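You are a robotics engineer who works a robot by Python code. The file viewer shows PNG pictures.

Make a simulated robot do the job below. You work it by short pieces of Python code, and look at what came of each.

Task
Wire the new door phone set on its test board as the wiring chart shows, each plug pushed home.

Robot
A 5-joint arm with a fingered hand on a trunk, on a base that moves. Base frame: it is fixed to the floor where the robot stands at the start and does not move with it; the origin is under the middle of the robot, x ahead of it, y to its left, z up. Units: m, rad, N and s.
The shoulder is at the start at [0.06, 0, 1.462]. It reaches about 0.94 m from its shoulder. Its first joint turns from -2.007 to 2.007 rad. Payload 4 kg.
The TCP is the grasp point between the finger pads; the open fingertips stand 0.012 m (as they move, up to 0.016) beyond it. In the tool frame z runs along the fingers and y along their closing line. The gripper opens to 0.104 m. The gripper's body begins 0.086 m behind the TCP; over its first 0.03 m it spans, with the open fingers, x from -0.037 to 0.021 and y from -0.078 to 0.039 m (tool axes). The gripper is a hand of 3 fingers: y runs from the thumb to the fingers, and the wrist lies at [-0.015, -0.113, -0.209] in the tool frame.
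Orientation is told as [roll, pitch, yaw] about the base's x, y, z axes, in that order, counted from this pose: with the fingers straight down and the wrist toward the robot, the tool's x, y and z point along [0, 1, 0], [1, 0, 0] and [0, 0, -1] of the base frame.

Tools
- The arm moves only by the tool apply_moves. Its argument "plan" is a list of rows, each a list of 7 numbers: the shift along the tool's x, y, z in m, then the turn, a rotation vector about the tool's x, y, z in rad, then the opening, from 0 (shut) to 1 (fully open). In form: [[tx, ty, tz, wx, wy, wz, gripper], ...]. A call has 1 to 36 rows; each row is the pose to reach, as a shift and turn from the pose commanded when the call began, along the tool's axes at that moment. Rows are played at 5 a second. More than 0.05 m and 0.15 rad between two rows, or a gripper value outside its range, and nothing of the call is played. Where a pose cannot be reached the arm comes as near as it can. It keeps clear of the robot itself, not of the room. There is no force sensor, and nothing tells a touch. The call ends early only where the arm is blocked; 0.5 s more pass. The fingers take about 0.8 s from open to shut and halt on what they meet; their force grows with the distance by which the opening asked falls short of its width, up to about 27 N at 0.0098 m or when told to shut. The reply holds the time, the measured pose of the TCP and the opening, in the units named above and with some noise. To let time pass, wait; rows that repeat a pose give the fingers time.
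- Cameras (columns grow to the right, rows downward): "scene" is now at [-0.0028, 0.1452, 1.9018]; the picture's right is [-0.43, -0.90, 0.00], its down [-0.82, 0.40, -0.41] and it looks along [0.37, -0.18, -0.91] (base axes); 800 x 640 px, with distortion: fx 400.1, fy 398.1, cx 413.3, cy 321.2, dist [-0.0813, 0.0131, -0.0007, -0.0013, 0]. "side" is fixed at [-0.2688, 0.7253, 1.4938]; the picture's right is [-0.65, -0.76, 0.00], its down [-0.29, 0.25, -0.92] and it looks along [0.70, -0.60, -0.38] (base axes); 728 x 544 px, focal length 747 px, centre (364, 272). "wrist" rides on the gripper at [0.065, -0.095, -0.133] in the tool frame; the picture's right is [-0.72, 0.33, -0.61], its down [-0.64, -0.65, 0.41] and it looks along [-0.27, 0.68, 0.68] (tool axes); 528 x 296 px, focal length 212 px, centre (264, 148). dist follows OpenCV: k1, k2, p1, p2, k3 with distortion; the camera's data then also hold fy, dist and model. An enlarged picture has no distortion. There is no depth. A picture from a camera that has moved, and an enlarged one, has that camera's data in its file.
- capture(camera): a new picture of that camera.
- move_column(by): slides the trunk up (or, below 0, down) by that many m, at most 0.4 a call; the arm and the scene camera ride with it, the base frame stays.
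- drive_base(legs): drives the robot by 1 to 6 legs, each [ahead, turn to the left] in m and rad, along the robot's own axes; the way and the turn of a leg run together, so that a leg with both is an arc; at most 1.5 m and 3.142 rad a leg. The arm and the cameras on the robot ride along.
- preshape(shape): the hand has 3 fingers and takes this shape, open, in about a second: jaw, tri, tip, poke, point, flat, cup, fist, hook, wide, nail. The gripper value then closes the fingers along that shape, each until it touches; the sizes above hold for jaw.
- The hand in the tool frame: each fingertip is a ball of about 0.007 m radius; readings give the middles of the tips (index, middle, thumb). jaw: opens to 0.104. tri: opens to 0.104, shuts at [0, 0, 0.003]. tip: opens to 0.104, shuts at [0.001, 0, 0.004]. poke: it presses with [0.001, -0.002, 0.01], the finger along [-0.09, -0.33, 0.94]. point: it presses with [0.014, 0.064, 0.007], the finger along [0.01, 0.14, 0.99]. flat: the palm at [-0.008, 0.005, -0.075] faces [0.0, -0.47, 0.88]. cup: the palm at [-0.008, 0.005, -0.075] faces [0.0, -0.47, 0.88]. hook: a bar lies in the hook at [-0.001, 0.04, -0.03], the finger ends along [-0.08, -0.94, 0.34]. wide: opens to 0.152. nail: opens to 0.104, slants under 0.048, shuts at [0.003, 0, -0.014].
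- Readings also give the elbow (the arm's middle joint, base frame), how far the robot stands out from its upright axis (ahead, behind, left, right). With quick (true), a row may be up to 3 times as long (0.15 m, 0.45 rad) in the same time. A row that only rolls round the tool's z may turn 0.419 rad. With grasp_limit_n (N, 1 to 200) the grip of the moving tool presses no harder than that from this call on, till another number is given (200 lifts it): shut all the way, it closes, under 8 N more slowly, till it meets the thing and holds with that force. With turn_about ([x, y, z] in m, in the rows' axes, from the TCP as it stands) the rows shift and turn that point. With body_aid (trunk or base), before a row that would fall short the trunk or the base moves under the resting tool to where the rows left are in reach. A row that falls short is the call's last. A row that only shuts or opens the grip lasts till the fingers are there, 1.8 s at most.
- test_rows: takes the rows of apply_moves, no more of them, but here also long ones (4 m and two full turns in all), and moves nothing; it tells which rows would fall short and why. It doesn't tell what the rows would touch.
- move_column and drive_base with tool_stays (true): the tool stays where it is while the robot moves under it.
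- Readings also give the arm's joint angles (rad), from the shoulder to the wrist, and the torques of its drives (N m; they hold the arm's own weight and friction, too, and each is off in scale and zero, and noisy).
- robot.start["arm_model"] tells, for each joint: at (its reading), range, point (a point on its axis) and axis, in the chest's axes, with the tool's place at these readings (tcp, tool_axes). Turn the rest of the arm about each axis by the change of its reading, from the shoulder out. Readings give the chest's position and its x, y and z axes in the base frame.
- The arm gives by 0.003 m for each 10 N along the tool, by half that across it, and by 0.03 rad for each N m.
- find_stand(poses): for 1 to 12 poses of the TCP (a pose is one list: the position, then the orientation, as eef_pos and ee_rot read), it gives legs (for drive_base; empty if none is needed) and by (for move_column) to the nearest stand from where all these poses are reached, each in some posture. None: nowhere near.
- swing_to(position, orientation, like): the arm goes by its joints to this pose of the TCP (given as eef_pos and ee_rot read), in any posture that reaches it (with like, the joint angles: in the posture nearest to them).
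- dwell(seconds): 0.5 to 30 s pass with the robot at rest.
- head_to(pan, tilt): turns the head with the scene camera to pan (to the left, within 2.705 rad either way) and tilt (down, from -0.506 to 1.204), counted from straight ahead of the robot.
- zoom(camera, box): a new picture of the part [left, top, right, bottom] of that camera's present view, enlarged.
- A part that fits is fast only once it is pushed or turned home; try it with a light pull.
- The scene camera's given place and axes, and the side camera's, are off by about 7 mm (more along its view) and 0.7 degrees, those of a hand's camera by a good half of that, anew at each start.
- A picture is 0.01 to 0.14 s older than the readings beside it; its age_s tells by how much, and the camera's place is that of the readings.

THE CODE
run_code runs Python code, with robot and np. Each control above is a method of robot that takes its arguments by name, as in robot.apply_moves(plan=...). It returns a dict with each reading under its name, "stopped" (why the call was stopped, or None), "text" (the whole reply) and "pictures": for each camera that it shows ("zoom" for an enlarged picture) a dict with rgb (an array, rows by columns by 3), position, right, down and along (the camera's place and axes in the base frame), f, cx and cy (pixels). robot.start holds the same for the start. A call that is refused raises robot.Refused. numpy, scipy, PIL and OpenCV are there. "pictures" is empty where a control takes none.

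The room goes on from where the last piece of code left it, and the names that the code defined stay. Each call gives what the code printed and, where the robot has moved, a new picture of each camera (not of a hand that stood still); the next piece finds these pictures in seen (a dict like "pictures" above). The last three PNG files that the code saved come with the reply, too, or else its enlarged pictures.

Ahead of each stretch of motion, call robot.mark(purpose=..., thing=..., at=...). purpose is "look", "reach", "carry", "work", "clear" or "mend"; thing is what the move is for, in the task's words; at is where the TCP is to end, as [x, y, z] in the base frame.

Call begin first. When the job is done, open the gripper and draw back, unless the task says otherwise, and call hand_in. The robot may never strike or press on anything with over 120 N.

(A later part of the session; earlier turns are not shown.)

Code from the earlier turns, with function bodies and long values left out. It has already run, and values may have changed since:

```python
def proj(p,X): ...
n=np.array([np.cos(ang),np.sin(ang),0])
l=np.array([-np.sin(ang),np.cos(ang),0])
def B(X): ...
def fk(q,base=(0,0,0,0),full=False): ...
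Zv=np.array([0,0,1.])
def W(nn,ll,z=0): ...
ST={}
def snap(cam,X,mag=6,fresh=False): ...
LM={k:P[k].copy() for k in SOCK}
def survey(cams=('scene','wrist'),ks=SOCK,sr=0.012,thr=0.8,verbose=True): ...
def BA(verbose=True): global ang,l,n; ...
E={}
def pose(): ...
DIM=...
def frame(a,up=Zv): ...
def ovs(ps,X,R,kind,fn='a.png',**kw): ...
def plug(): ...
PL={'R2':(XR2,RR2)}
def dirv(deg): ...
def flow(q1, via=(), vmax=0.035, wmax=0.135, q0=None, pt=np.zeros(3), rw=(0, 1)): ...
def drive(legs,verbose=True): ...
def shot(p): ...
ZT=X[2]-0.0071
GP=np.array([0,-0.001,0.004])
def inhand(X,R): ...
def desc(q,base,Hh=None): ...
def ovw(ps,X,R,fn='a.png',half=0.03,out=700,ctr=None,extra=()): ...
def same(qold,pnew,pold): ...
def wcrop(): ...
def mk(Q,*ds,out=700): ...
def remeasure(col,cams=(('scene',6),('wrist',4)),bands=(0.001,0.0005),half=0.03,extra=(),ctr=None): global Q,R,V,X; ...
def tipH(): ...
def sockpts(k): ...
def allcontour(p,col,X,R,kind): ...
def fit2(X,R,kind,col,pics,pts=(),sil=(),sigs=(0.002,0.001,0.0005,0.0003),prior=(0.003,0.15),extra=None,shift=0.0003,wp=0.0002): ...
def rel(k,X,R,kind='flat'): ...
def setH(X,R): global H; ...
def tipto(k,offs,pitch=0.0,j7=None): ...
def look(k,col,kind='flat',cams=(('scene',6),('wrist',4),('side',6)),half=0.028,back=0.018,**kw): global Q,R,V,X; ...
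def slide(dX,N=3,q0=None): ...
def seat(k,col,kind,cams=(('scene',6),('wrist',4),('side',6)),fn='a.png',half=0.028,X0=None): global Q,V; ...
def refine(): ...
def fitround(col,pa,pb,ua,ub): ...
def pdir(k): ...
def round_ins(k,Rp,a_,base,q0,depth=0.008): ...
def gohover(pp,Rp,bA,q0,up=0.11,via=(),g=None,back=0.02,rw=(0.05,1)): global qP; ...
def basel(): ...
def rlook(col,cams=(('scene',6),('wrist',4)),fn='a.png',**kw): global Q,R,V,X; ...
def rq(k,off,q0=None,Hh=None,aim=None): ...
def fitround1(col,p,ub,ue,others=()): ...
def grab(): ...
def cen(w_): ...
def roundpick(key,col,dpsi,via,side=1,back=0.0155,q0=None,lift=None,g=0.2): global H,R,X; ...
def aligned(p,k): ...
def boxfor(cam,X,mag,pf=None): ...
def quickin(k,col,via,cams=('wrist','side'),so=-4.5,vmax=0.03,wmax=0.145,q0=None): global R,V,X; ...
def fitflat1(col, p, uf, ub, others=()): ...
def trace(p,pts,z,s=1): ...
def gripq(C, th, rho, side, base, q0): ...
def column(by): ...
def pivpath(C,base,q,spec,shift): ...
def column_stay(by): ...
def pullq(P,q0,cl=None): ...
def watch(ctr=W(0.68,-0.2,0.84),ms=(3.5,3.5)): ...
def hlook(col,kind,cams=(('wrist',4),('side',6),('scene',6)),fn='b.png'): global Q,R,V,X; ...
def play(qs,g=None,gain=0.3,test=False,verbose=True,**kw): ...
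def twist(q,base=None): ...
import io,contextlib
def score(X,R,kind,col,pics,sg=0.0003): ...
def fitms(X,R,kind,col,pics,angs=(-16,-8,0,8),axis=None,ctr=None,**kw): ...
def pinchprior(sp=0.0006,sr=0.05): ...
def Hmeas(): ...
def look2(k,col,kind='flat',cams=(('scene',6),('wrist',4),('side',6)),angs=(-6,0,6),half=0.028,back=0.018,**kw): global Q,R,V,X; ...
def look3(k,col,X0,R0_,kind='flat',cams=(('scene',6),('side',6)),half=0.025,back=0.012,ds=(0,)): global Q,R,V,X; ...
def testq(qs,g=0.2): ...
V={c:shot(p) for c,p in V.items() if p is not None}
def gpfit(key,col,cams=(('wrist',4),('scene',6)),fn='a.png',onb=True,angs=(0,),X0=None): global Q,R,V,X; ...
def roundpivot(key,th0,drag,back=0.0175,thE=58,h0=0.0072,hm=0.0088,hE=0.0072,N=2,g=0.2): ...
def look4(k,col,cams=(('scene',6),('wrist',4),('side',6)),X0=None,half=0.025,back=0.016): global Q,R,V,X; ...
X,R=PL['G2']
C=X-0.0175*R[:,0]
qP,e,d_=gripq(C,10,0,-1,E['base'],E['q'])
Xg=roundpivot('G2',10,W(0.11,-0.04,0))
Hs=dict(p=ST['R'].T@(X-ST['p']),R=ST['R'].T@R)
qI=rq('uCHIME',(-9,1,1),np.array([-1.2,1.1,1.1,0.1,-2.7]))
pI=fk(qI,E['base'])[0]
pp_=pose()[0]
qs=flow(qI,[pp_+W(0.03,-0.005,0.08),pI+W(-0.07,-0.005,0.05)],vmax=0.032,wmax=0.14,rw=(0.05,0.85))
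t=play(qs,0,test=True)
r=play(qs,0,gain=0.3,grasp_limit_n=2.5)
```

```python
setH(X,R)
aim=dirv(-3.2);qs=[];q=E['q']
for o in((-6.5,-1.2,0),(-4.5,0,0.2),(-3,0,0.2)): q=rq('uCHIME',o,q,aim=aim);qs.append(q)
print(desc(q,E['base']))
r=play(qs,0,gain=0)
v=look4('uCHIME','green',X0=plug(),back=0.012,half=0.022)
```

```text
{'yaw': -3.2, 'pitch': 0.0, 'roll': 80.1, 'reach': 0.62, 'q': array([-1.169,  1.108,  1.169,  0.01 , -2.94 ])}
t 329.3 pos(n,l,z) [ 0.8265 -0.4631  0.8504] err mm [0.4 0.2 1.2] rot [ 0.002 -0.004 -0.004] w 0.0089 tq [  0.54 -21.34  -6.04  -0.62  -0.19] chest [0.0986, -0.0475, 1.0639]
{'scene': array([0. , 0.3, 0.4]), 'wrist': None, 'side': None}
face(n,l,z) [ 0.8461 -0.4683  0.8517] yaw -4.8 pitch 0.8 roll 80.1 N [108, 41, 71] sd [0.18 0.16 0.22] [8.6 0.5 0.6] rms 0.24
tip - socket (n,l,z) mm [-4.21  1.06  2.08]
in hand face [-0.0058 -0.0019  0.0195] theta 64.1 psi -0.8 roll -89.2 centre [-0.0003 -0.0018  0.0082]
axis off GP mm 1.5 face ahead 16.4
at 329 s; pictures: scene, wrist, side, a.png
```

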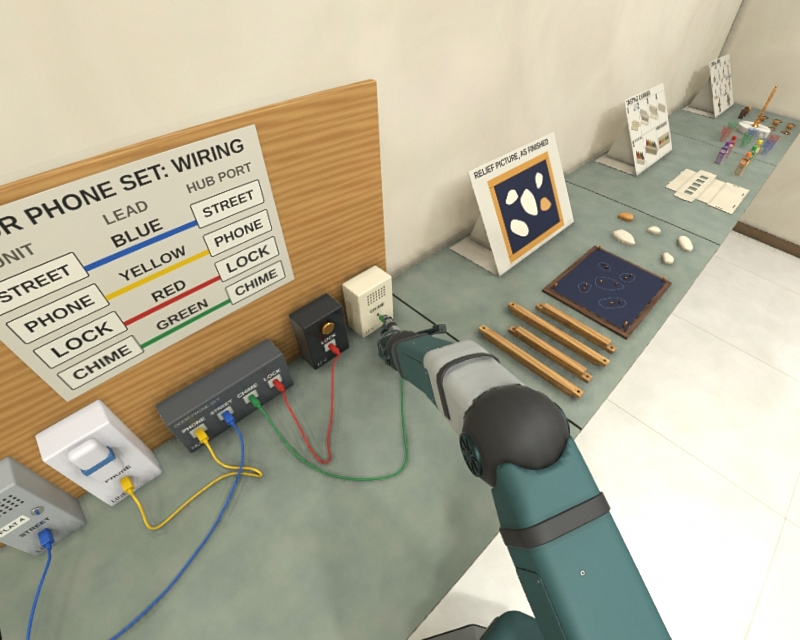

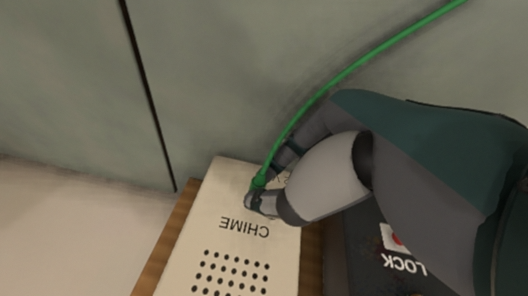

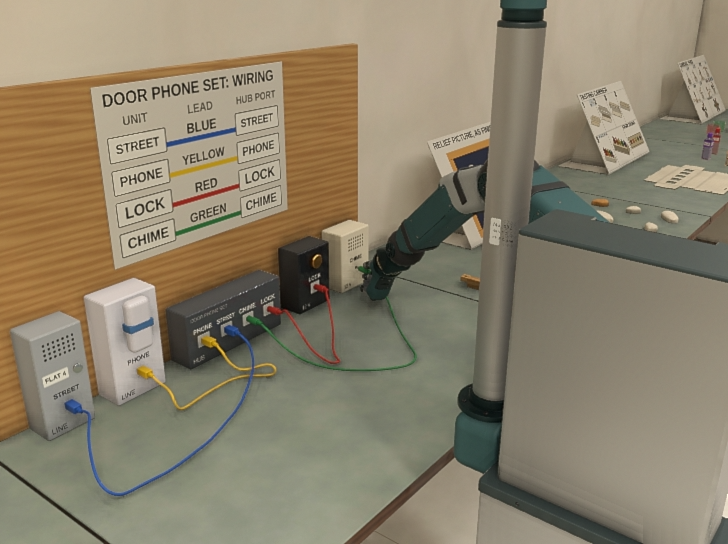

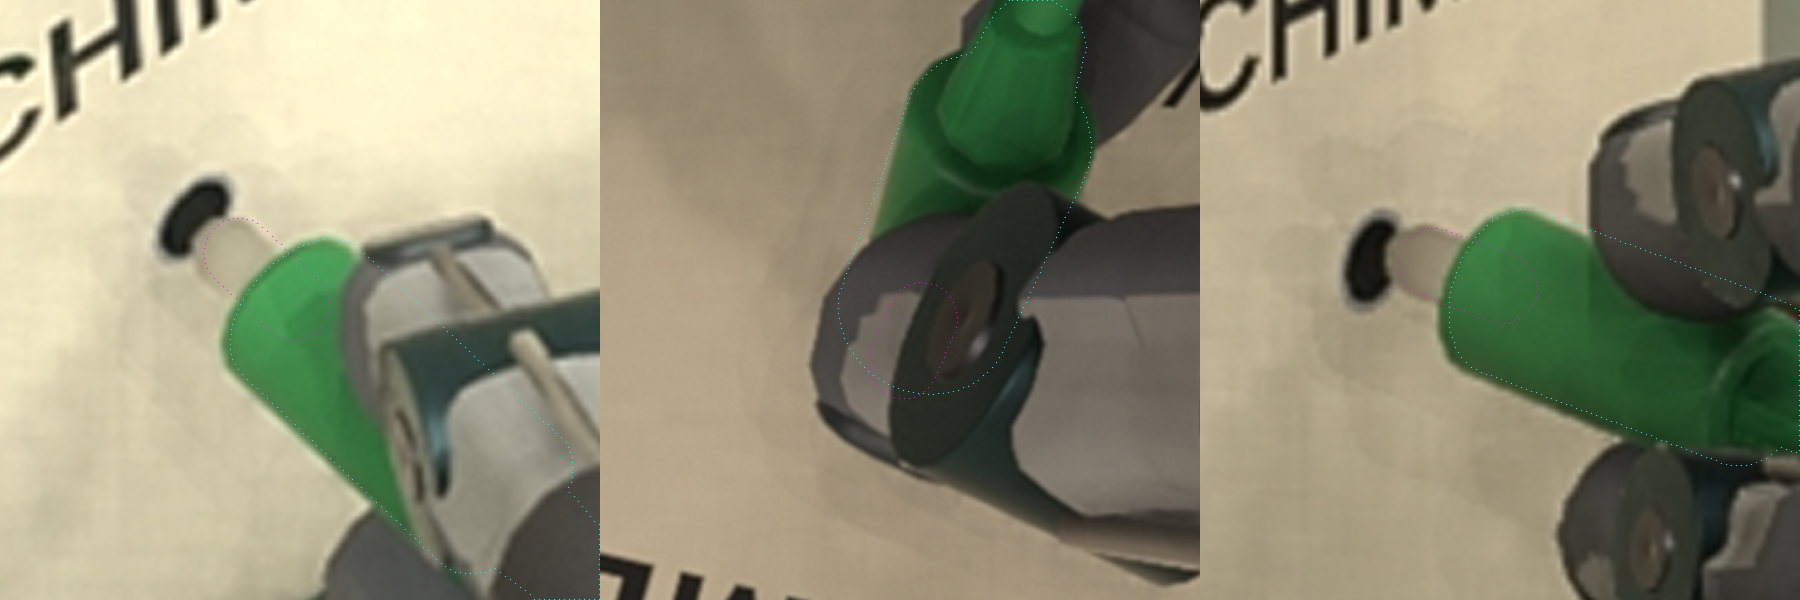

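```python
print(E['q'],aim)
look4('uCHIME','green',X0=(X,R))
Xa,Ra=X.copy(),R.copy()
X2,R2=fit2(X,R,'round','green',[V['scene'],V['side']],sigs=(0.001,0.0005,0.0003));rel('uCHIME',X2,R2,'round');inhand(X2,R2)
Xp,Rp=plug();rel('uCHIME',Xp,Rp,'round')
```

```text
[-1.1685  1.1078  1.1689  0.01   -2.94  ] [0.9903 0.1389 0.    ]
{'scene': array([0. , 0.5, 0.4]), 'wrist': None, 'side': None}
face(n,l,z) [ 0.8461 -0.4684  0.8517] yaw -5.0 pitch 0.9 roll 80.0 N [109, 41, 71] sd [0.17 0.16 0.23] [8.6 0.5 0.6] rms 0.22
tip - socket (n,l,z) mm [-4.21  0.98  2.12]
in hand face [-0.0057 -0.002   0.0195] theta 64.3 psi -1.0 roll -89.0 centre [-0.0003 -0.0017  0.0082]
axis off GP mm 1.5 face ahead 16.5
face(n,l,z) [ 0.8466 -0.4687  0.8511] yaw -4.8 pitch -0.3 roll 80.1 N [114, 68] sd [0.2  0.18 0.25] [8.6 0.9 0.7] rms 0.18
tip - socket (n,l,z) mm [-3.79  0.7   1.27]
in hand face [-0.0056 -0.0014  0.02  ] theta 64.3 psi 0.2 roll -89.8 centre [-0.0002 -0.0014  0.0088]
tip - socket (n,l,z) mm [-3.   0.   0.2]
at 329 s; pictures: a.png
```

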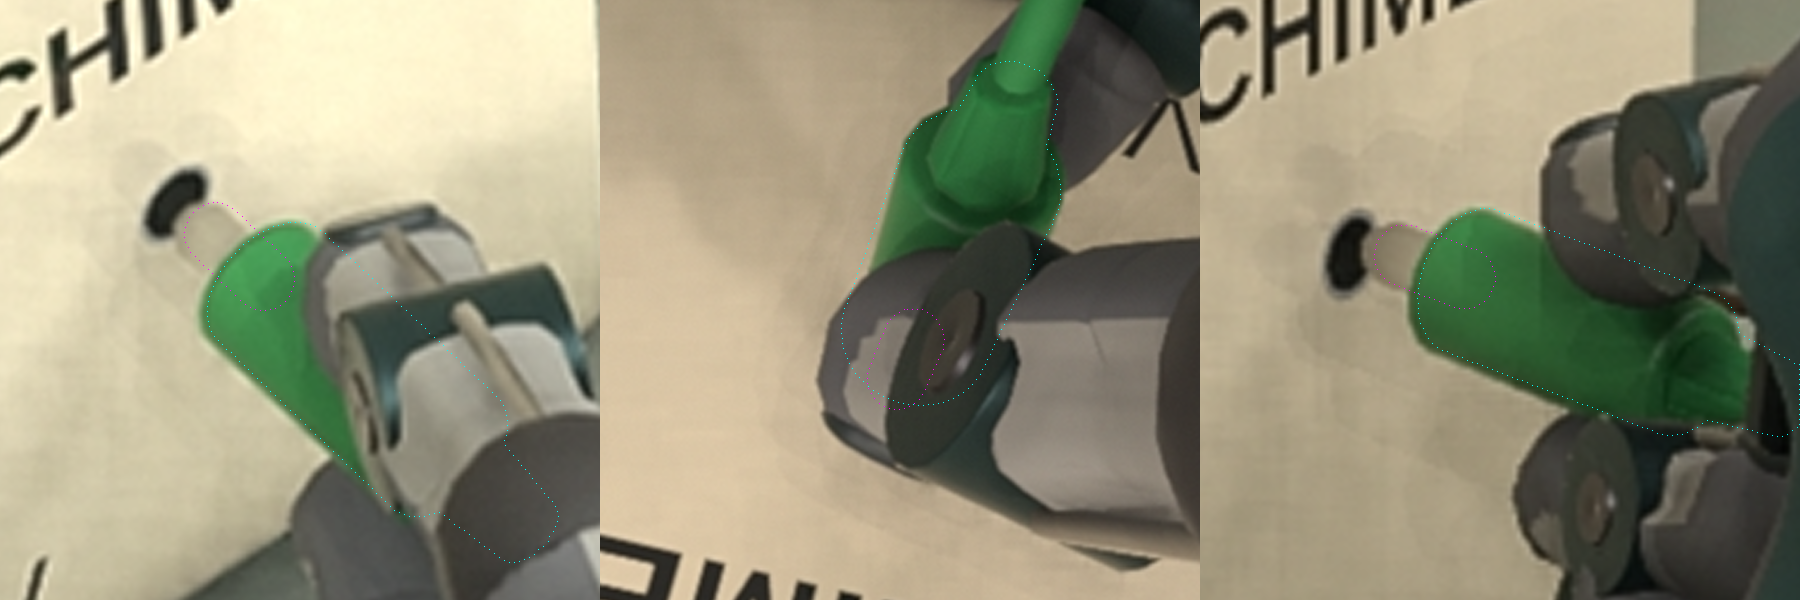

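```python
print(DIM)
from PIL import Image, ImageDraw
import cv2
ims=[]
for c in ('scene','side'):
    p=V[c];ctr=LM['uCHIME']-0.006*n
    uv=proj(p,ctr);sc=p['f']/((ctr-p['position'])@p['along']);h=0.013*sc
    s=800/(2*h);M=np.array([[s,0,400-s*uv[0]],[0,s,400-s*uv[1]]])
    im=cv2.warpAffine(p['rgb'],M,(800,800),flags=cv2.INTER_CUBIC)
    def T(Y): 
        u=proj(p,Y);return tuple(int(round(x)) for x in (M[:,:2]@u+M[:,2]))
    for a in np.linspace(0,2*np.pi,36,endpoint=False):
        cv2.circle(im,T(LM['uCHIME']+0.003*(np.cos(a)*l+np.sin(a)*Zv)),1,(255,0,0),-1)
        cv2.circle(im,T(X2+DIM['pin']*R2[:,0]+0.0025*(np.cos(a)*R2[:,1]+np.sin(a)*R2[:,2])),1,(255,0,255),-1)
        cv2.circle(im,T(X2+0.0055*(np.cos(a)*R2[:,1]+np.sin(a)*R2[:,2])),1,(0,255,255),-1)
    ims.append(im)
Image.fromarray(np.hstack(ims)).save('b.png')
```

```text
{'L': np.float64(0.026073129261042376), 'R': 0.0063, 'pin': 0.0094, 'pr': 0.0026, 'rl': np.float64(0.010444363839080333), 'r0': np.float64(0.0041564870557432975), 'r1': np.float64(0.0031053765480898287), 'fL': np.float64(0.024721056482553926), 'ft': np.float64(0.006130977771246247), 'fw': np.float64(0.007097665858466316), 'nl': np.float64(0.013408271103466853), 'nt': 0.0041, 'nw': 0.0059, 'frl': np.float64(0.010635013111794014), 'fr0': np.float64(0.0047550905831797614), 'fr1': np.float64(0.0028912352788403226)}
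at 329 s; pictures: b.png
```

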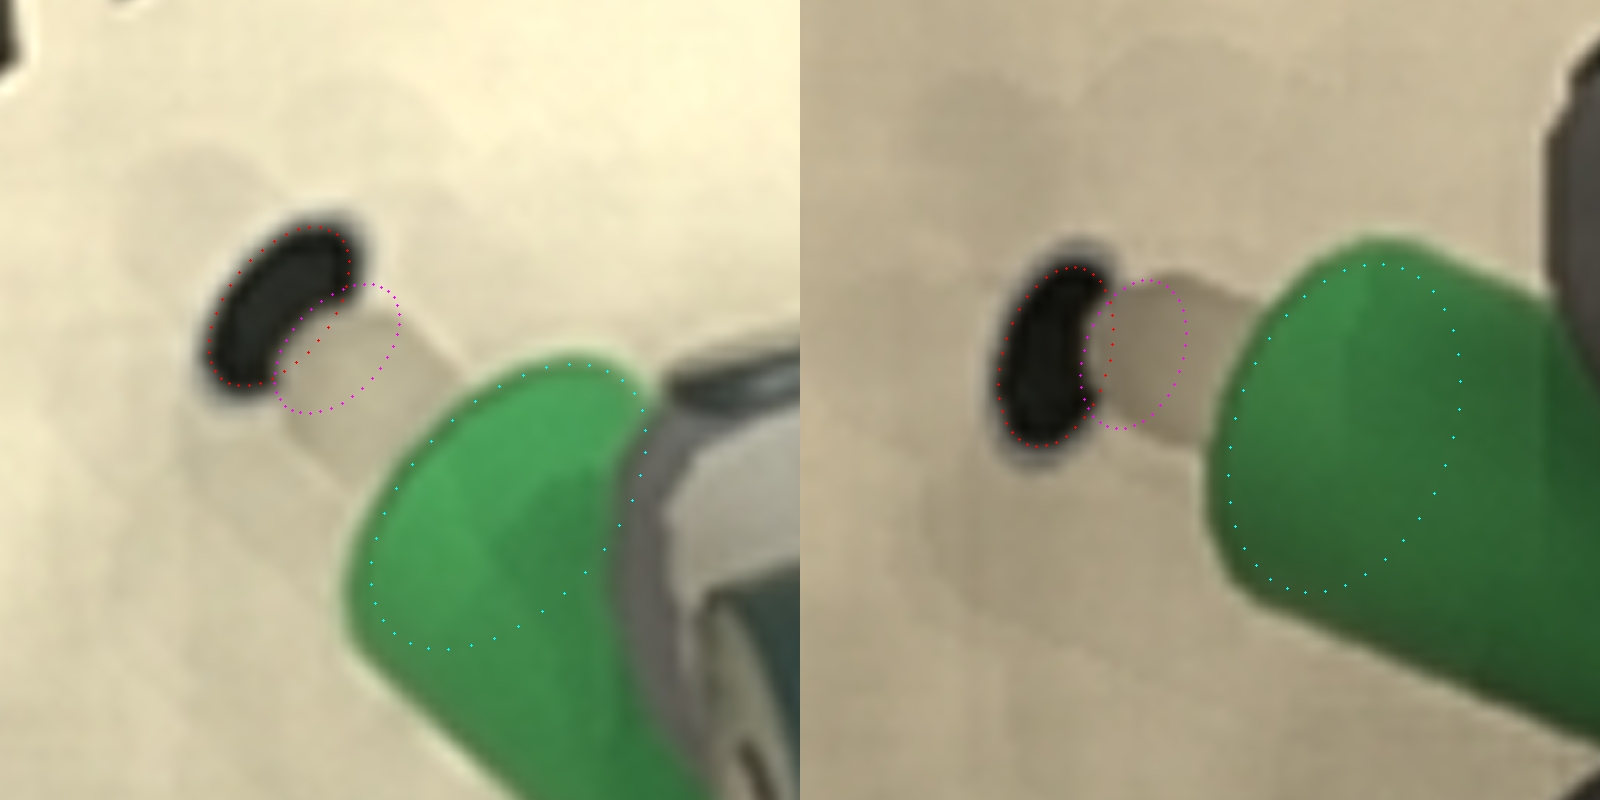

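```python
setH(X2+W(0,0.0003,-0.0001),R2)
q=E['q'];qs=[]
for o in [(-2,-0.3,0.1),(0,-0.4,0.1),(2.3,-0.4,0.1),(4.0,-0.4,0.1)]:
    q=rq('uCHIME',o,q,aim=aim);qs.append(q)
print(np.array(qs))
robot.mark(purpose='carry',thing='green plug into the CHIME unit socket',at=list(fk(qs[-1],E['base'])[0]))
Xb,Rb=None,None
play(qs,0,gain=0)
Xp,Rp=plug()
look4('uCHIME','green',cams=(('scene',6),('side',6)),X0=(Xp-0.001*n,Rp),back=0.012,half=0.022)
```

```text
[[-1.1649  1.118   1.1677 -0.0179 -2.9889]
 [-1.1658  1.1235  1.1558 -0.0111 -2.9875]
 [-1.167   1.1298  1.1422 -0.0032 -2.9856]
 [-1.1678  1.1345  1.132   0.0026 -2.9843]]
t 330.4 pos(n,l,z) [ 0.8327 -0.4661  0.8486] err mm [-1.  -0.5  0.8] rot [-0.001 -0.002 -0.003] w 0.0089 tq [ -0.6  -22.79  -6.8   -1.21  -0.13] chest [0.0983, -0.0476, 1.0639]
{'scene': None, 'side': None}
face(n,l,z) [ 0.8529 -0.4704  0.8488] yaw -3.0 pitch 0.7 roll 82.2 N [110, 65] sd [0.23 0.19 0.3 ] [8.6 1.  0.8] rms 0.19
tip - socket (n,l,z) mm [ 2.55 -0.77 -0.83]
in hand face [-0.006  -0.0006  0.0197] theta 64.2 psi -0.6 roll -89.4 centre [-0.0005 -0.0005  0.0085]
axis off GP mm 1.5 face ahead 16.8
at 330 s; pictures: scene, wrist, side, a.png
```

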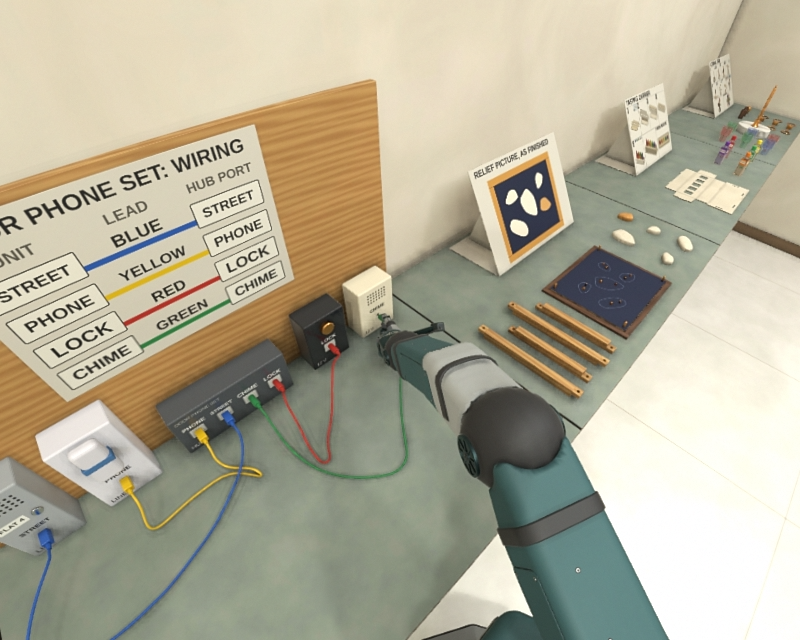

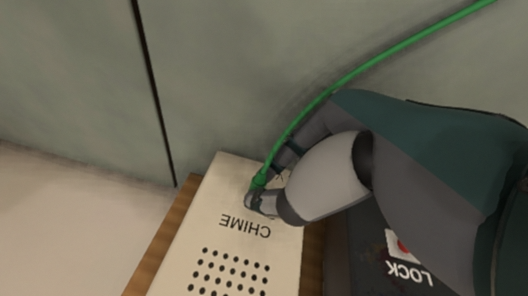

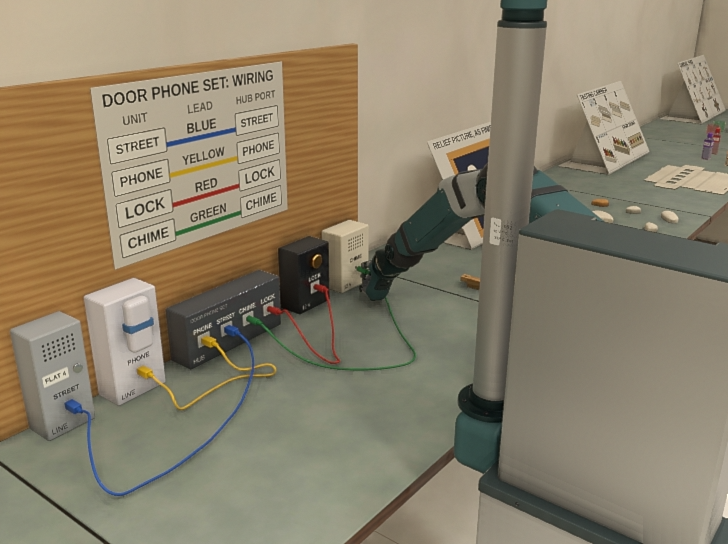

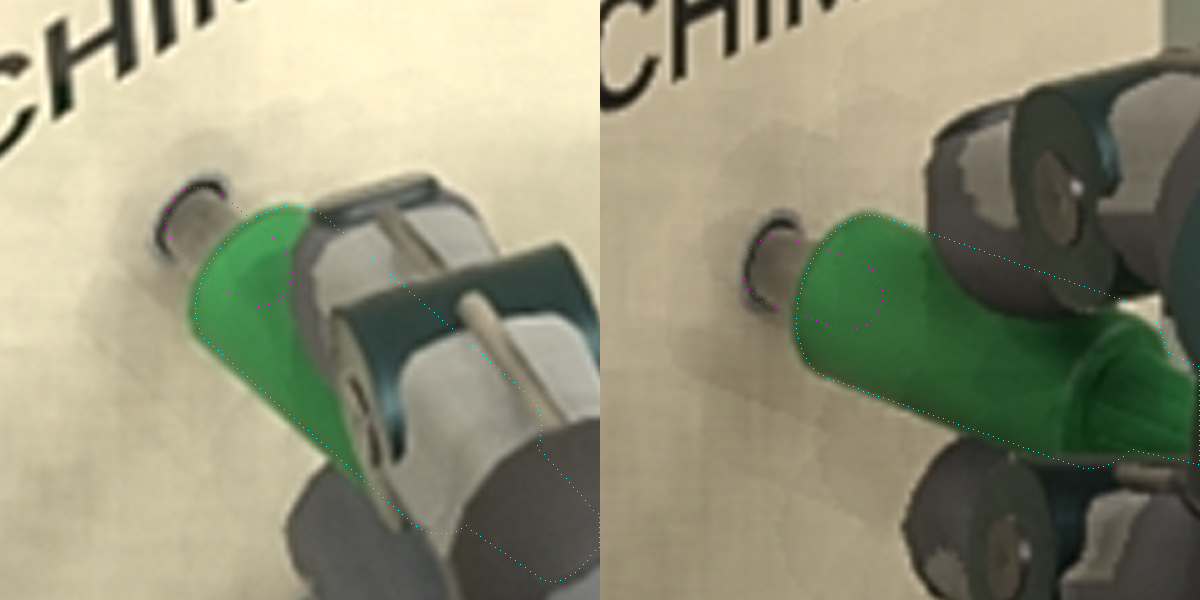

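```python
q=E['q'];qs=[]
for d in (7.5,11.5,15,17):
    q=rq('uCHIME',(d,-0.3,0.3),q,aim=aim);qs.append(q)
robot.mark(purpose='work',thing='push the green plug home in the CHIME unit',at=list(fk(qs[-1],E['base'])[0]))
play(qs,0,gain=0,grasp_limit_n=14)
look3('uCHIME','green',LM['uCHIME'],R,'round',ds=(-5,-3,-1.5,0))
```

```text
t 331.5 pos(n,l,z) [ 0.8391 -0.4652  0.8471] err mm [-7.6  0.3 -0.9] rot [ 0.003 -0.001 -0.006] w 0.0103 tq [ -4.07 -25.51 -10.47  -2.74  -0.5 ] chest [0.0976, -0.0468, 1.0643]
145 face(n,l,z) [ 0.8546 -0.4711  0.8473] yaw -8.6 pitch -10.7 roll 77.1 N [93, 65] sd [0.2  0.17 0.2 ] [8.6 0.9 0.6] rms 0.32
tip - socket (n,l,z) mm [ 3.99 -2.36 -4.24]
in hand face [-0.0024 -0.0009  0.0164] theta 71.1 psi 9.9 roll -80.1 centre [ 0.0016 -0.003   0.0047]
at 331 s; pictures: scene, wrist, side, a.png
```

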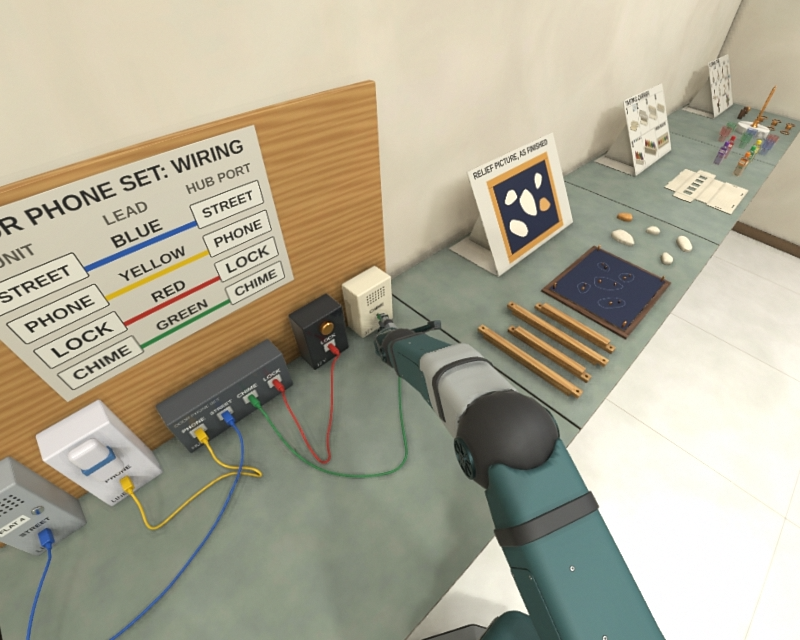

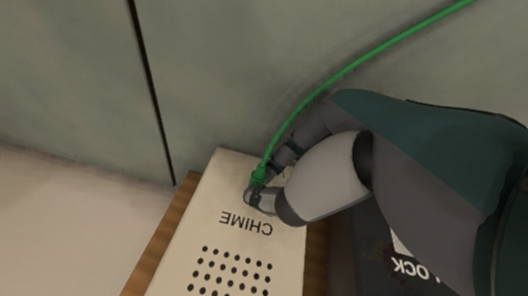

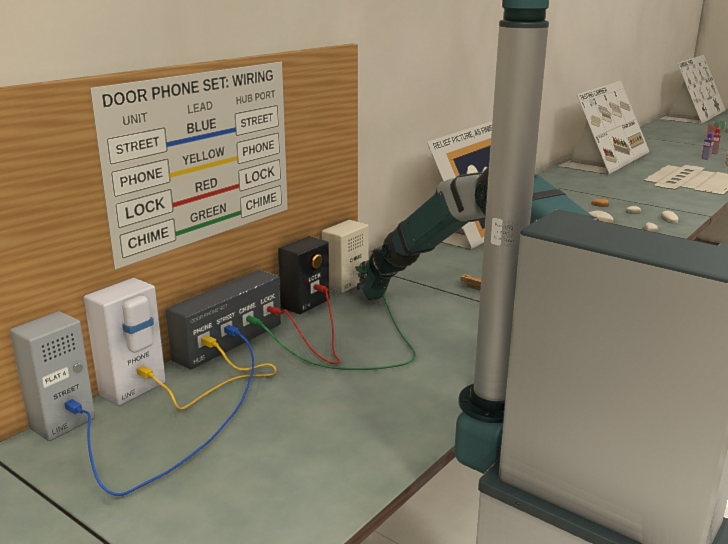

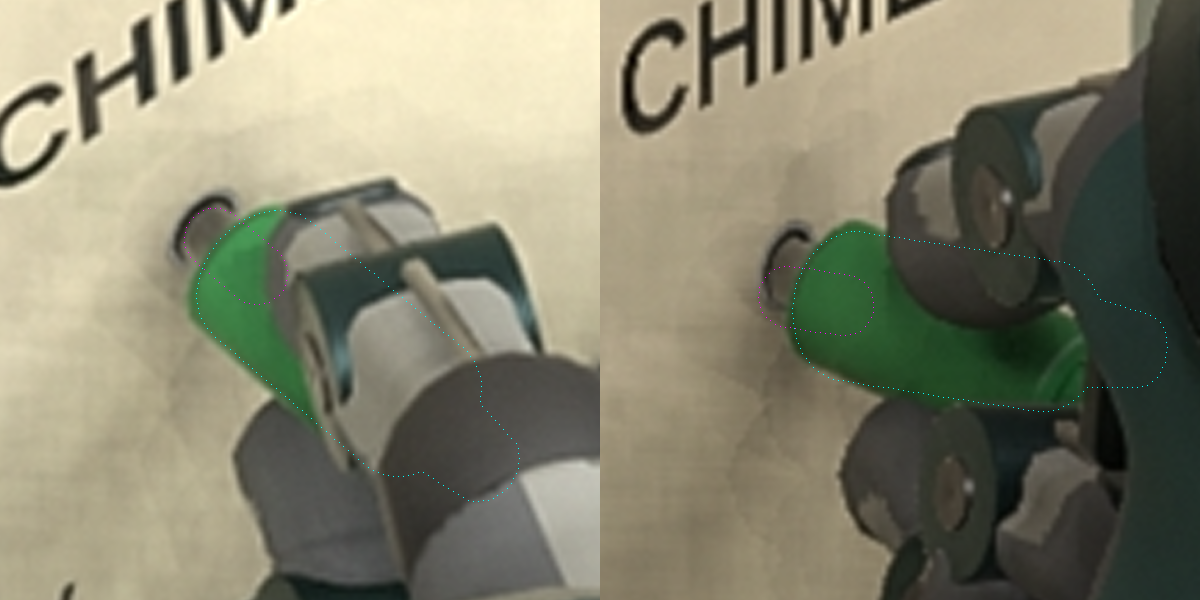

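```python
def big(ps,ctr,half=0.016,out=800,fn='b.png',draw=None):
    ims=[]
    for p in ps:
        uv=proj(p,ctr);sc=p['f']/((ctr-p['position'])@p['along']);h=half*sc
        s=out/(2*h);M=np.array([[s,0,out/2-s*uv[0]],[0,s,out/2-s*uv[1]]])
        im=cv2.warpAffine(p['rgb'],M,(out,out),flags=cv2.INTER_CUBIC)
        if draw:
            for Y,c in draw:
                u=proj(p,Y);cv2.circle(im,tuple(int(round(x)) for x in (M[:,:2]@u+M[:,2])),1,c,-1)
        ims.append(im)
    Image.fromarray(np.hstack(ims)).save(fn)
ring=lambda C,r,c,a1=l,a2=Zv:[(C+r*(np.cos(a)*a1+np.sin(a)*a2),c) for a in np.linspace(0,2*np.pi,36,endpoint=False)]
k='uCHIME'
Vn={c:snap(c,LM[k]-0.012*n,m,True) for c,m in (('scene',6),('side',6),('wrist',5))}
big([Vn['scene'],Vn['side']],LM[k]-0.009*n,draw=ring(LM[k],0.003,(255,0,0)))
big([Vn['wrist']],LM[k]-0.016*n,half=0.028,fn='c.png',draw=ring(LM[k],0.003,(255,0,0)))
print(B(LM[k]),ST['t'] if 't' in ST else ST.keys())
```

```text
[ 0.86 -0.47  0.85] dict_keys(['p', 'R', 'q', 'base', 'r', 'w'])
at 331 s; pictures: b.png, c.png
```

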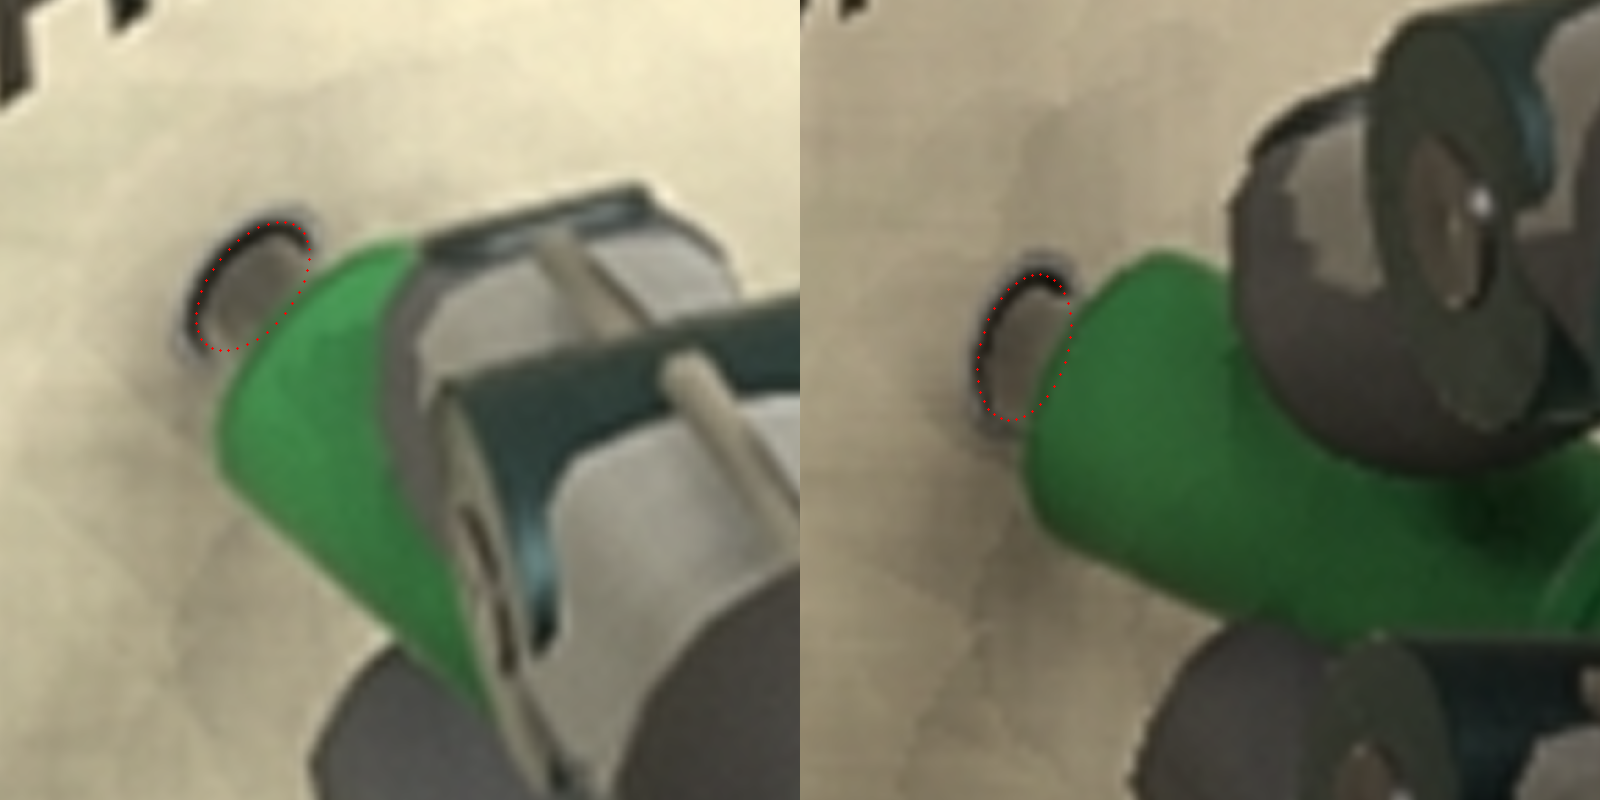

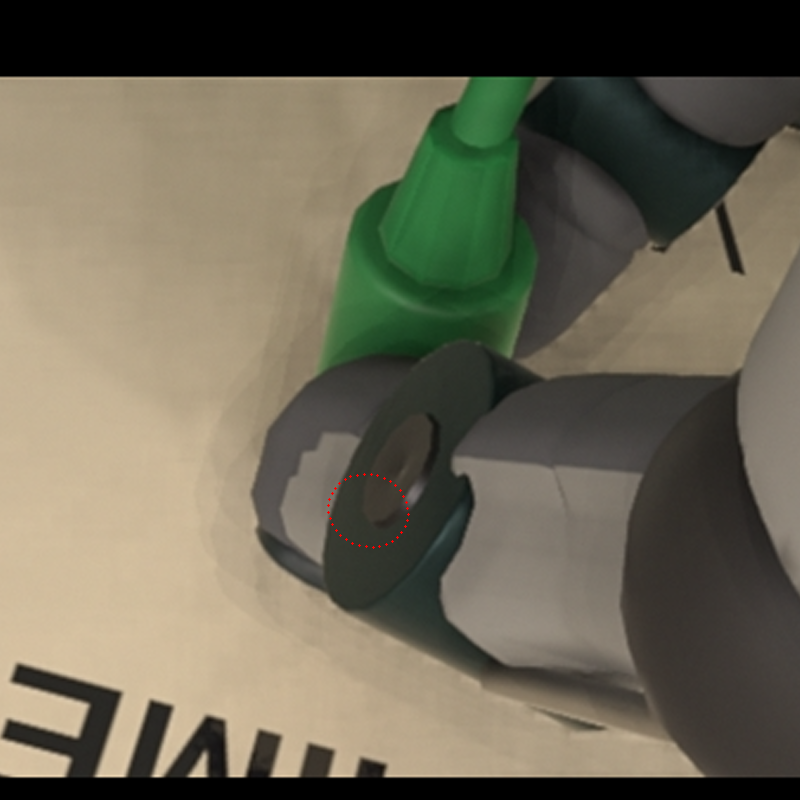

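```python
Vs={c:shot(p) for c,p in Vn.items()}
# align each view on the socket rim by hand-measured offsets is small; fit with the pin held in the hole
def pinhole(Xn,Rn,w=0.0004):
    a=Rn[:,0];t=((LM[k]-Xn)@n)/(a@n);P=Xn+t*a-LM[k];return np.array([P@l,P[2]])/w
for cams in (('scene','side'),('scene','side','wrist')):
  for pit in (-8,0,6):
    for yw in (-8,0):
        a=np.cos(np.radians(pit))*(np.cos(np.radians(yw))*n+np.sin(np.radians(yw))*l)+np.sin(np.radians(pit))*Zv
        R1=frame(a);X1=LM[k]-0.0055*a
        with contextlib.redirect_stdout(io.StringIO()) as b: Xn,Rn=fit2(X1,R1,'round','green',[Vs[c] for c in cams],sigs=(0.002,0.001,0.0005,0.0003))
        print(len(cams),pit,yw,round(score(Xn,Rn,'round','green',[Vs[c] for c in cams])),b.getvalue().strip()[:110],(pinhole(Xn,Rn)*0.4).round(2))
Q=ovs(list(Vs.values()),Xn,Rn,'round','a.png',half=0.025,out=600,ctr=LM[k]-0.016*n)
```

```text
2 -8 -8 148 face(n,l,z) [ 0.8545 -0.4711  0.8473] yaw -8.7 pitch -10.8 roll -0.1 N [94, 67] sd [0.2  0.17 0.2 ] [8.6 0.6 0 [-1.78 -3.5 ]
2 -8 0 148 face(n,l,z) [ 0.8545 -0.4712  0.8473] yaw -8.8 pitch -10.8 roll -1.4 N [94, 67] sd [0.2  0.16 0.2 ] [8.6 0.6 0 [-1.81 -3.5 ]
2 0 -8 142 face(n,l,z) [ 0.8546 -0.4709  0.8478] yaw -5.6 pitch -5.3 roll 0.2 N [95, 52] sd [0.2  0.21 0.25] [8.6 1.5 1.4 [-1.23 -2.45]
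2 0 0 147 face(n,l,z) [ 0.8545 -0.4712  0.8473] yaw -8.7 pitch -10.7 roll -0.8 N [94, 67] sd [0.2  0.16 0.2 ] [8.6 0.6 0 [-1.79 -3.48]
2 6 -8 138 face(n,l,z) [ 0.8549 -0.4702  0.8499] yaw 2.3 pitch 13.4 roll -1.7 N [95, 45] sd [0.21 0.23 0.3 ] [8.6 1.6 1.5 [0.15 1.29]
2 6 0 143 face(n,l,z) [ 0.8545 -0.4703  0.8492] yaw -1.7 pitch 2.8 roll 0.1 N [96, 50] sd [0.2  0.25 0.37] [8.6 2.3 1.7] [-0.26 -0.37]
3 -8 -8 144 face(n,l,z) [ 0.8544 -0.4702  0.8479] yaw -2.3 pitch -6.6 roll 0.8 N [86, 55, 14] sd [0.21 0.22 0.24] [8.6 1.  [-0.27 -2.53]
3 -8 0 146 face(n,l,z) [ 0.8543 -0.47    0.8481] yaw -1.2 pitch -5.3 roll -0.2 N [82, 53, 19] sd [0.21 0.22 0.24] [8.6 1. [ 0.07 -2.22]
3 0 -8 157 face(n,l,z) [ 0.8546 -0.4705  0.8485] yaw -2.5 pitch -0.5 roll 0.1 N [96, 48, 25] sd [0.19 0.19 0.27] [8.6 1.2 [-0.57 -1.35]
3 0 0 197 face(n,l,z) [ 0.8544 -0.47    0.8497] yaw 0.1 pitch 6.5 roll -0.0 N [95, 50, 34] sd [0.18 0.18 0.23] [8.6 1.1  [0.17 0.52]
3 6 -8 197 face(n,l,z) [ 0.8545 -0.4701  0.8497] yaw 0.1 pitch 7.2 roll -1.0 N [95, 47, 54] sd [0.19 0.17 0.22] [8.6 0.9  [0.09 0.55]
3 6 0 198 face(n,l,z) [ 0.8544 -0.47    0.8498] yaw 0.3 pitch 7.0 roll -0.0 N [95, 49, 57] sd [0.17 0.15 0.17] [8.6 0.6  [0.21 0.63]
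at 331 s; pictures: a.png
```

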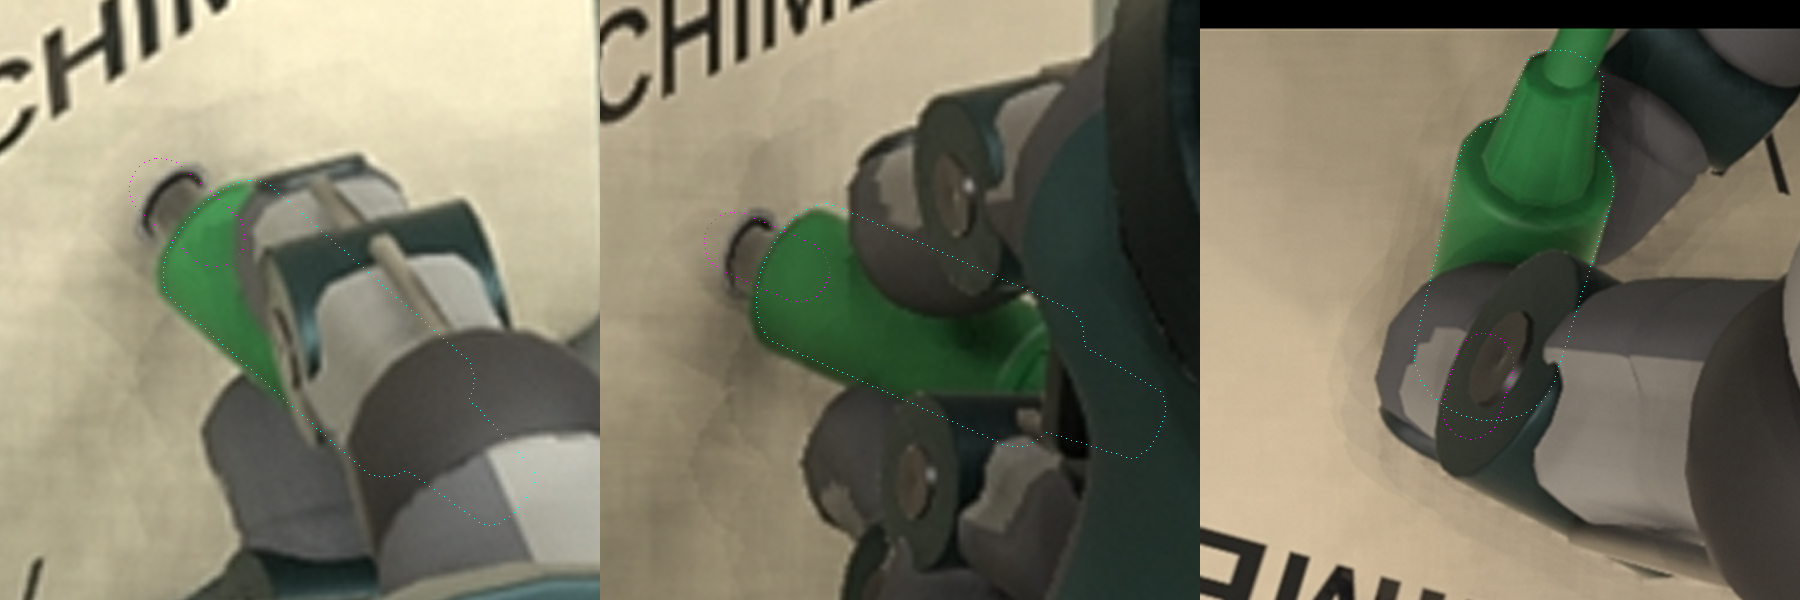

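```python
inhand(Xn,Rn)
q=E['q'];qs=[]
for o in ((15.5,-0.3,2.4),(16.5,-0.3,3.3),(18.5,-0.3,3.1),(20,-0.3,3.0)):
    q=rq('uCHIME',o,q,aim=aim);qs.append(q)
robot.mark(purpose='mend',thing='straighten the canted green plug and push it home in the CHIME unit',at=list(fk(qs[-1],E['base'])[0]))
play(qs,0,gain=0,grasp_limit_n=14)
def look5(k,col,gaps=(0,2.5,5),pits=(-6,0,6),cams=(('scene',6),('side',6),('wrist',5)),half=0.025):
    global Vs,X,R,Q,Vn
    Vn={c:snap(c,LM[k]-0.012*n,m,True) for c,m in cams};Vn={c:p for c,p in Vn.items() if p is not None};Vs={c:shot(p) for c,p in Vn.items()};out=[]
    for g in gaps:
        for pit in pits:
            a=np.cos(np.radians(pit))*n+np.sin(np.radians(pit))*Zv
            with contextlib.redirect_stdout(io.StringIO()) as b: Xn,Rn=fit2(LM[k]-g*1e-3*a,frame(a),'round',col,list(Vs.values()))
            out.append((score(Xn,Rn,'round',col,list(Vs.values())),Xn,Rn,b.getvalue().strip()[:110]))
    out.sort(key=lambda x:-x[0])
    for o in out[:3]: print(round(o[0]),o[3])
    X,R=out[0][1:3];print('gap',round((LM[k]-X)@n*1e3,2));inhand(X,R)
    Q=ovs(list(Vs.values()),X,R,'round','a.png',half=half,out=600,ctr=LM[k]-0.014*n)
look5('uCHIME','green')
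```

```text
in hand face [-0.0036 -0.0032  0.0156] theta 59.7 psi -6.4 roll 8.3 centre [ 0.0026 -0.0018  0.0048]
t 332.5 pos(n,l,z) [ 0.8436 -0.4645  0.8494] err mm [-6.1  1.  -1.3] rot [ 0.001 -0.    -0.001] w 0.0091 tq [ -3.12 -24.99 -10.28  -2.54  -0.49] chest [0.0981, -0.0468, 1.0644]
194 face(n,l,z) [ 0.8592 -0.4695  0.8506] yaw 1.5 pitch -0.7 roll 0.0 N [87, 52, 49] sd [0.18 0.16 0.2 ] [8.6 0.8 
194 face(n,l,z) [ 0.8592 -0.4694  0.8506] yaw 1.8 pitch -0.9 roll 0.1 N [85, 53, 49] sd [0.18 0.17 0.2 ] [8.6 0.8 
193 face(n,l,z) [ 0.8593 -0.4695  0.8505] yaw 1.4 pitch -0.8 roll 0.0 N [88, 52, 55] sd [0.17 0.15 0.19] [8.6 0.8 
gap 0.47
in hand face [-0.0033 -0.0018  0.016 ] theta 59.9 psi 1.3 roll 8.3 centre [ 0.003  -0.0021  0.0052]
at 333 s; pictures: scene, wrist, side, a.png
```

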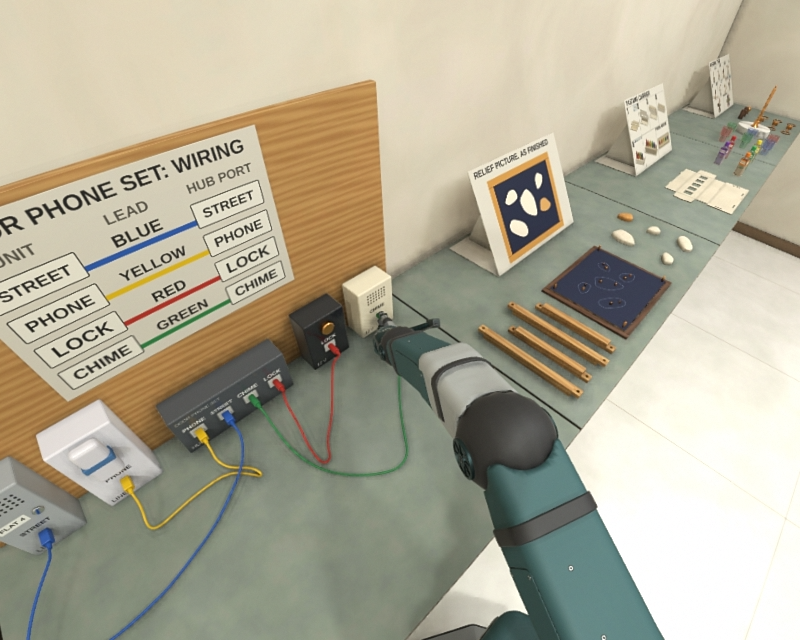

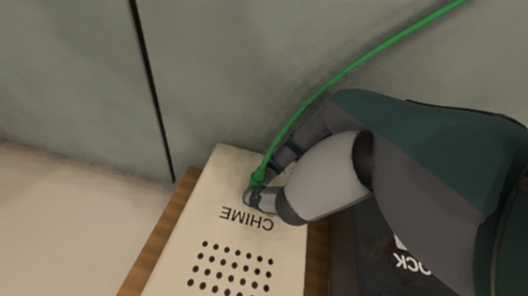

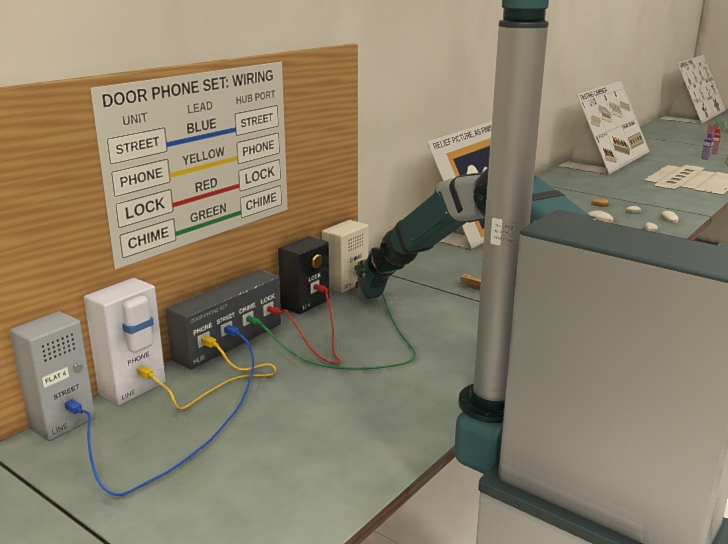

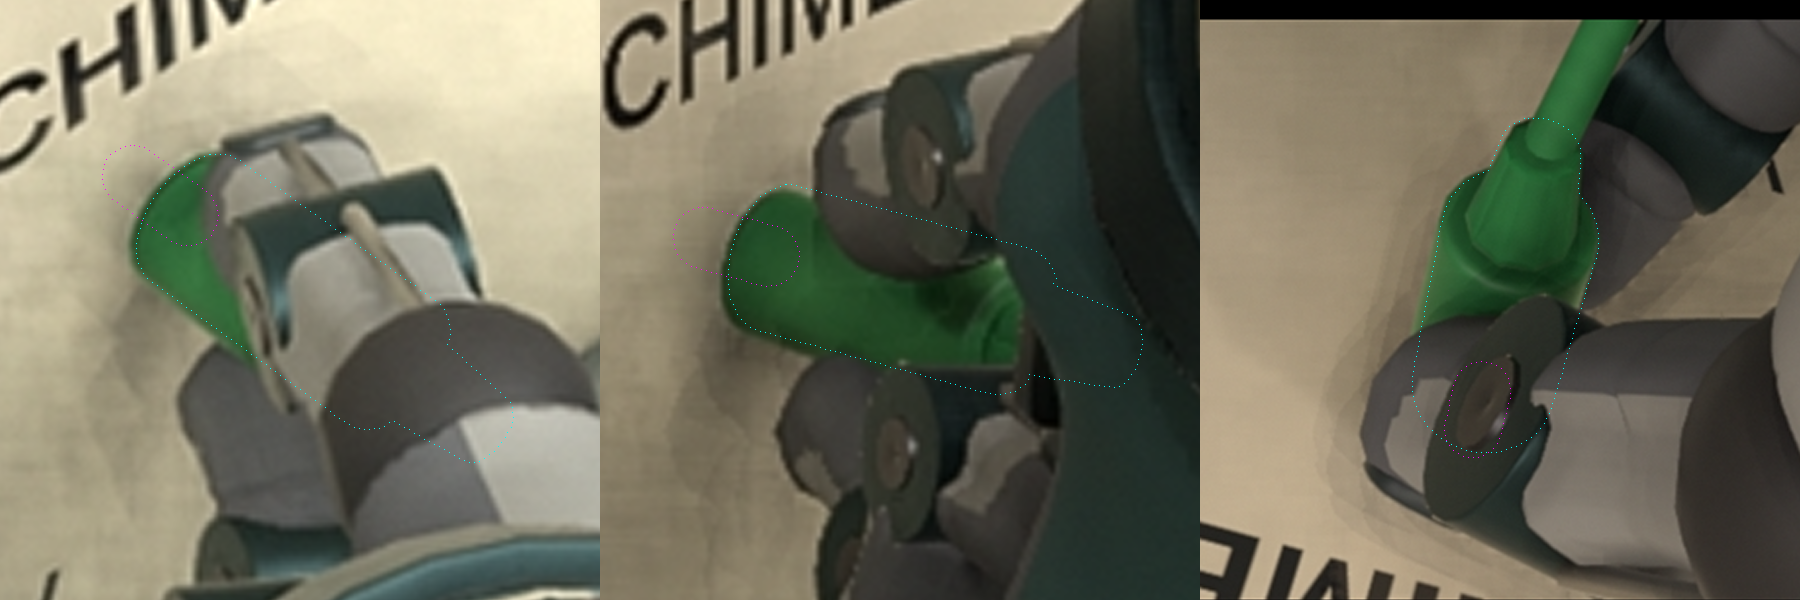

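```python
q=E['q'];qs=[]
for o in ((16,0,2.3),(12.8,0.2,1.7),(10.8,0.3,1.5)):
    q=rq('uCHIME',o,q,aim=aim);qs.append(q)
robot.mark(purpose='work',thing='light pull on the green plug in the CHIME unit',at=list(fk(qs[-1],E['base'])[0]))
play(qs,0,gain=0,grasp_limit_n=6)
look5('uCHIME','green',gaps=(0,2.5),pits=(-3,3))
```

```text
t 333.5 pos(n,l,z) [ 0.8424 -0.4638  0.8496] err mm [1.9 1.1 0.4] rot [ 0.001 -0.004 -0.005] w 0.0066 tq [  1.57 -22.36  -6.73  -0.83  -0.16] chest [0.0986, -0.0465, 1.0625]
195 face(n,l,z) [ 0.8593 -0.4699  0.8506] yaw -1.4 pitch -0.5 roll -0.0 N [94, 59, 41] sd [0.17 0.16 0.2 ] [8.6 0.
195 face(n,l,z) [ 0.8593 -0.4699  0.8506] yaw -1.3 pitch -0.6 roll -0.0 N [94, 59, 38] sd [0.17 0.16 0.2 ] [8.6 0.
195 face(n,l,z) [ 0.8594 -0.4699  0.8506] yaw -1.4 pitch -0.7 roll 0.0 N [94, 59, 53] sd [0.16 0.14 0.17] [8.6 0.6
gap 0.36
in hand face [-0.0031 -0.0017  0.0177] theta 62.6 psi 1.0 roll 8.0 centre [ 0.0027 -0.0019  0.0066]
at 334 s; pictures: scene, wrist, side, a.png
```

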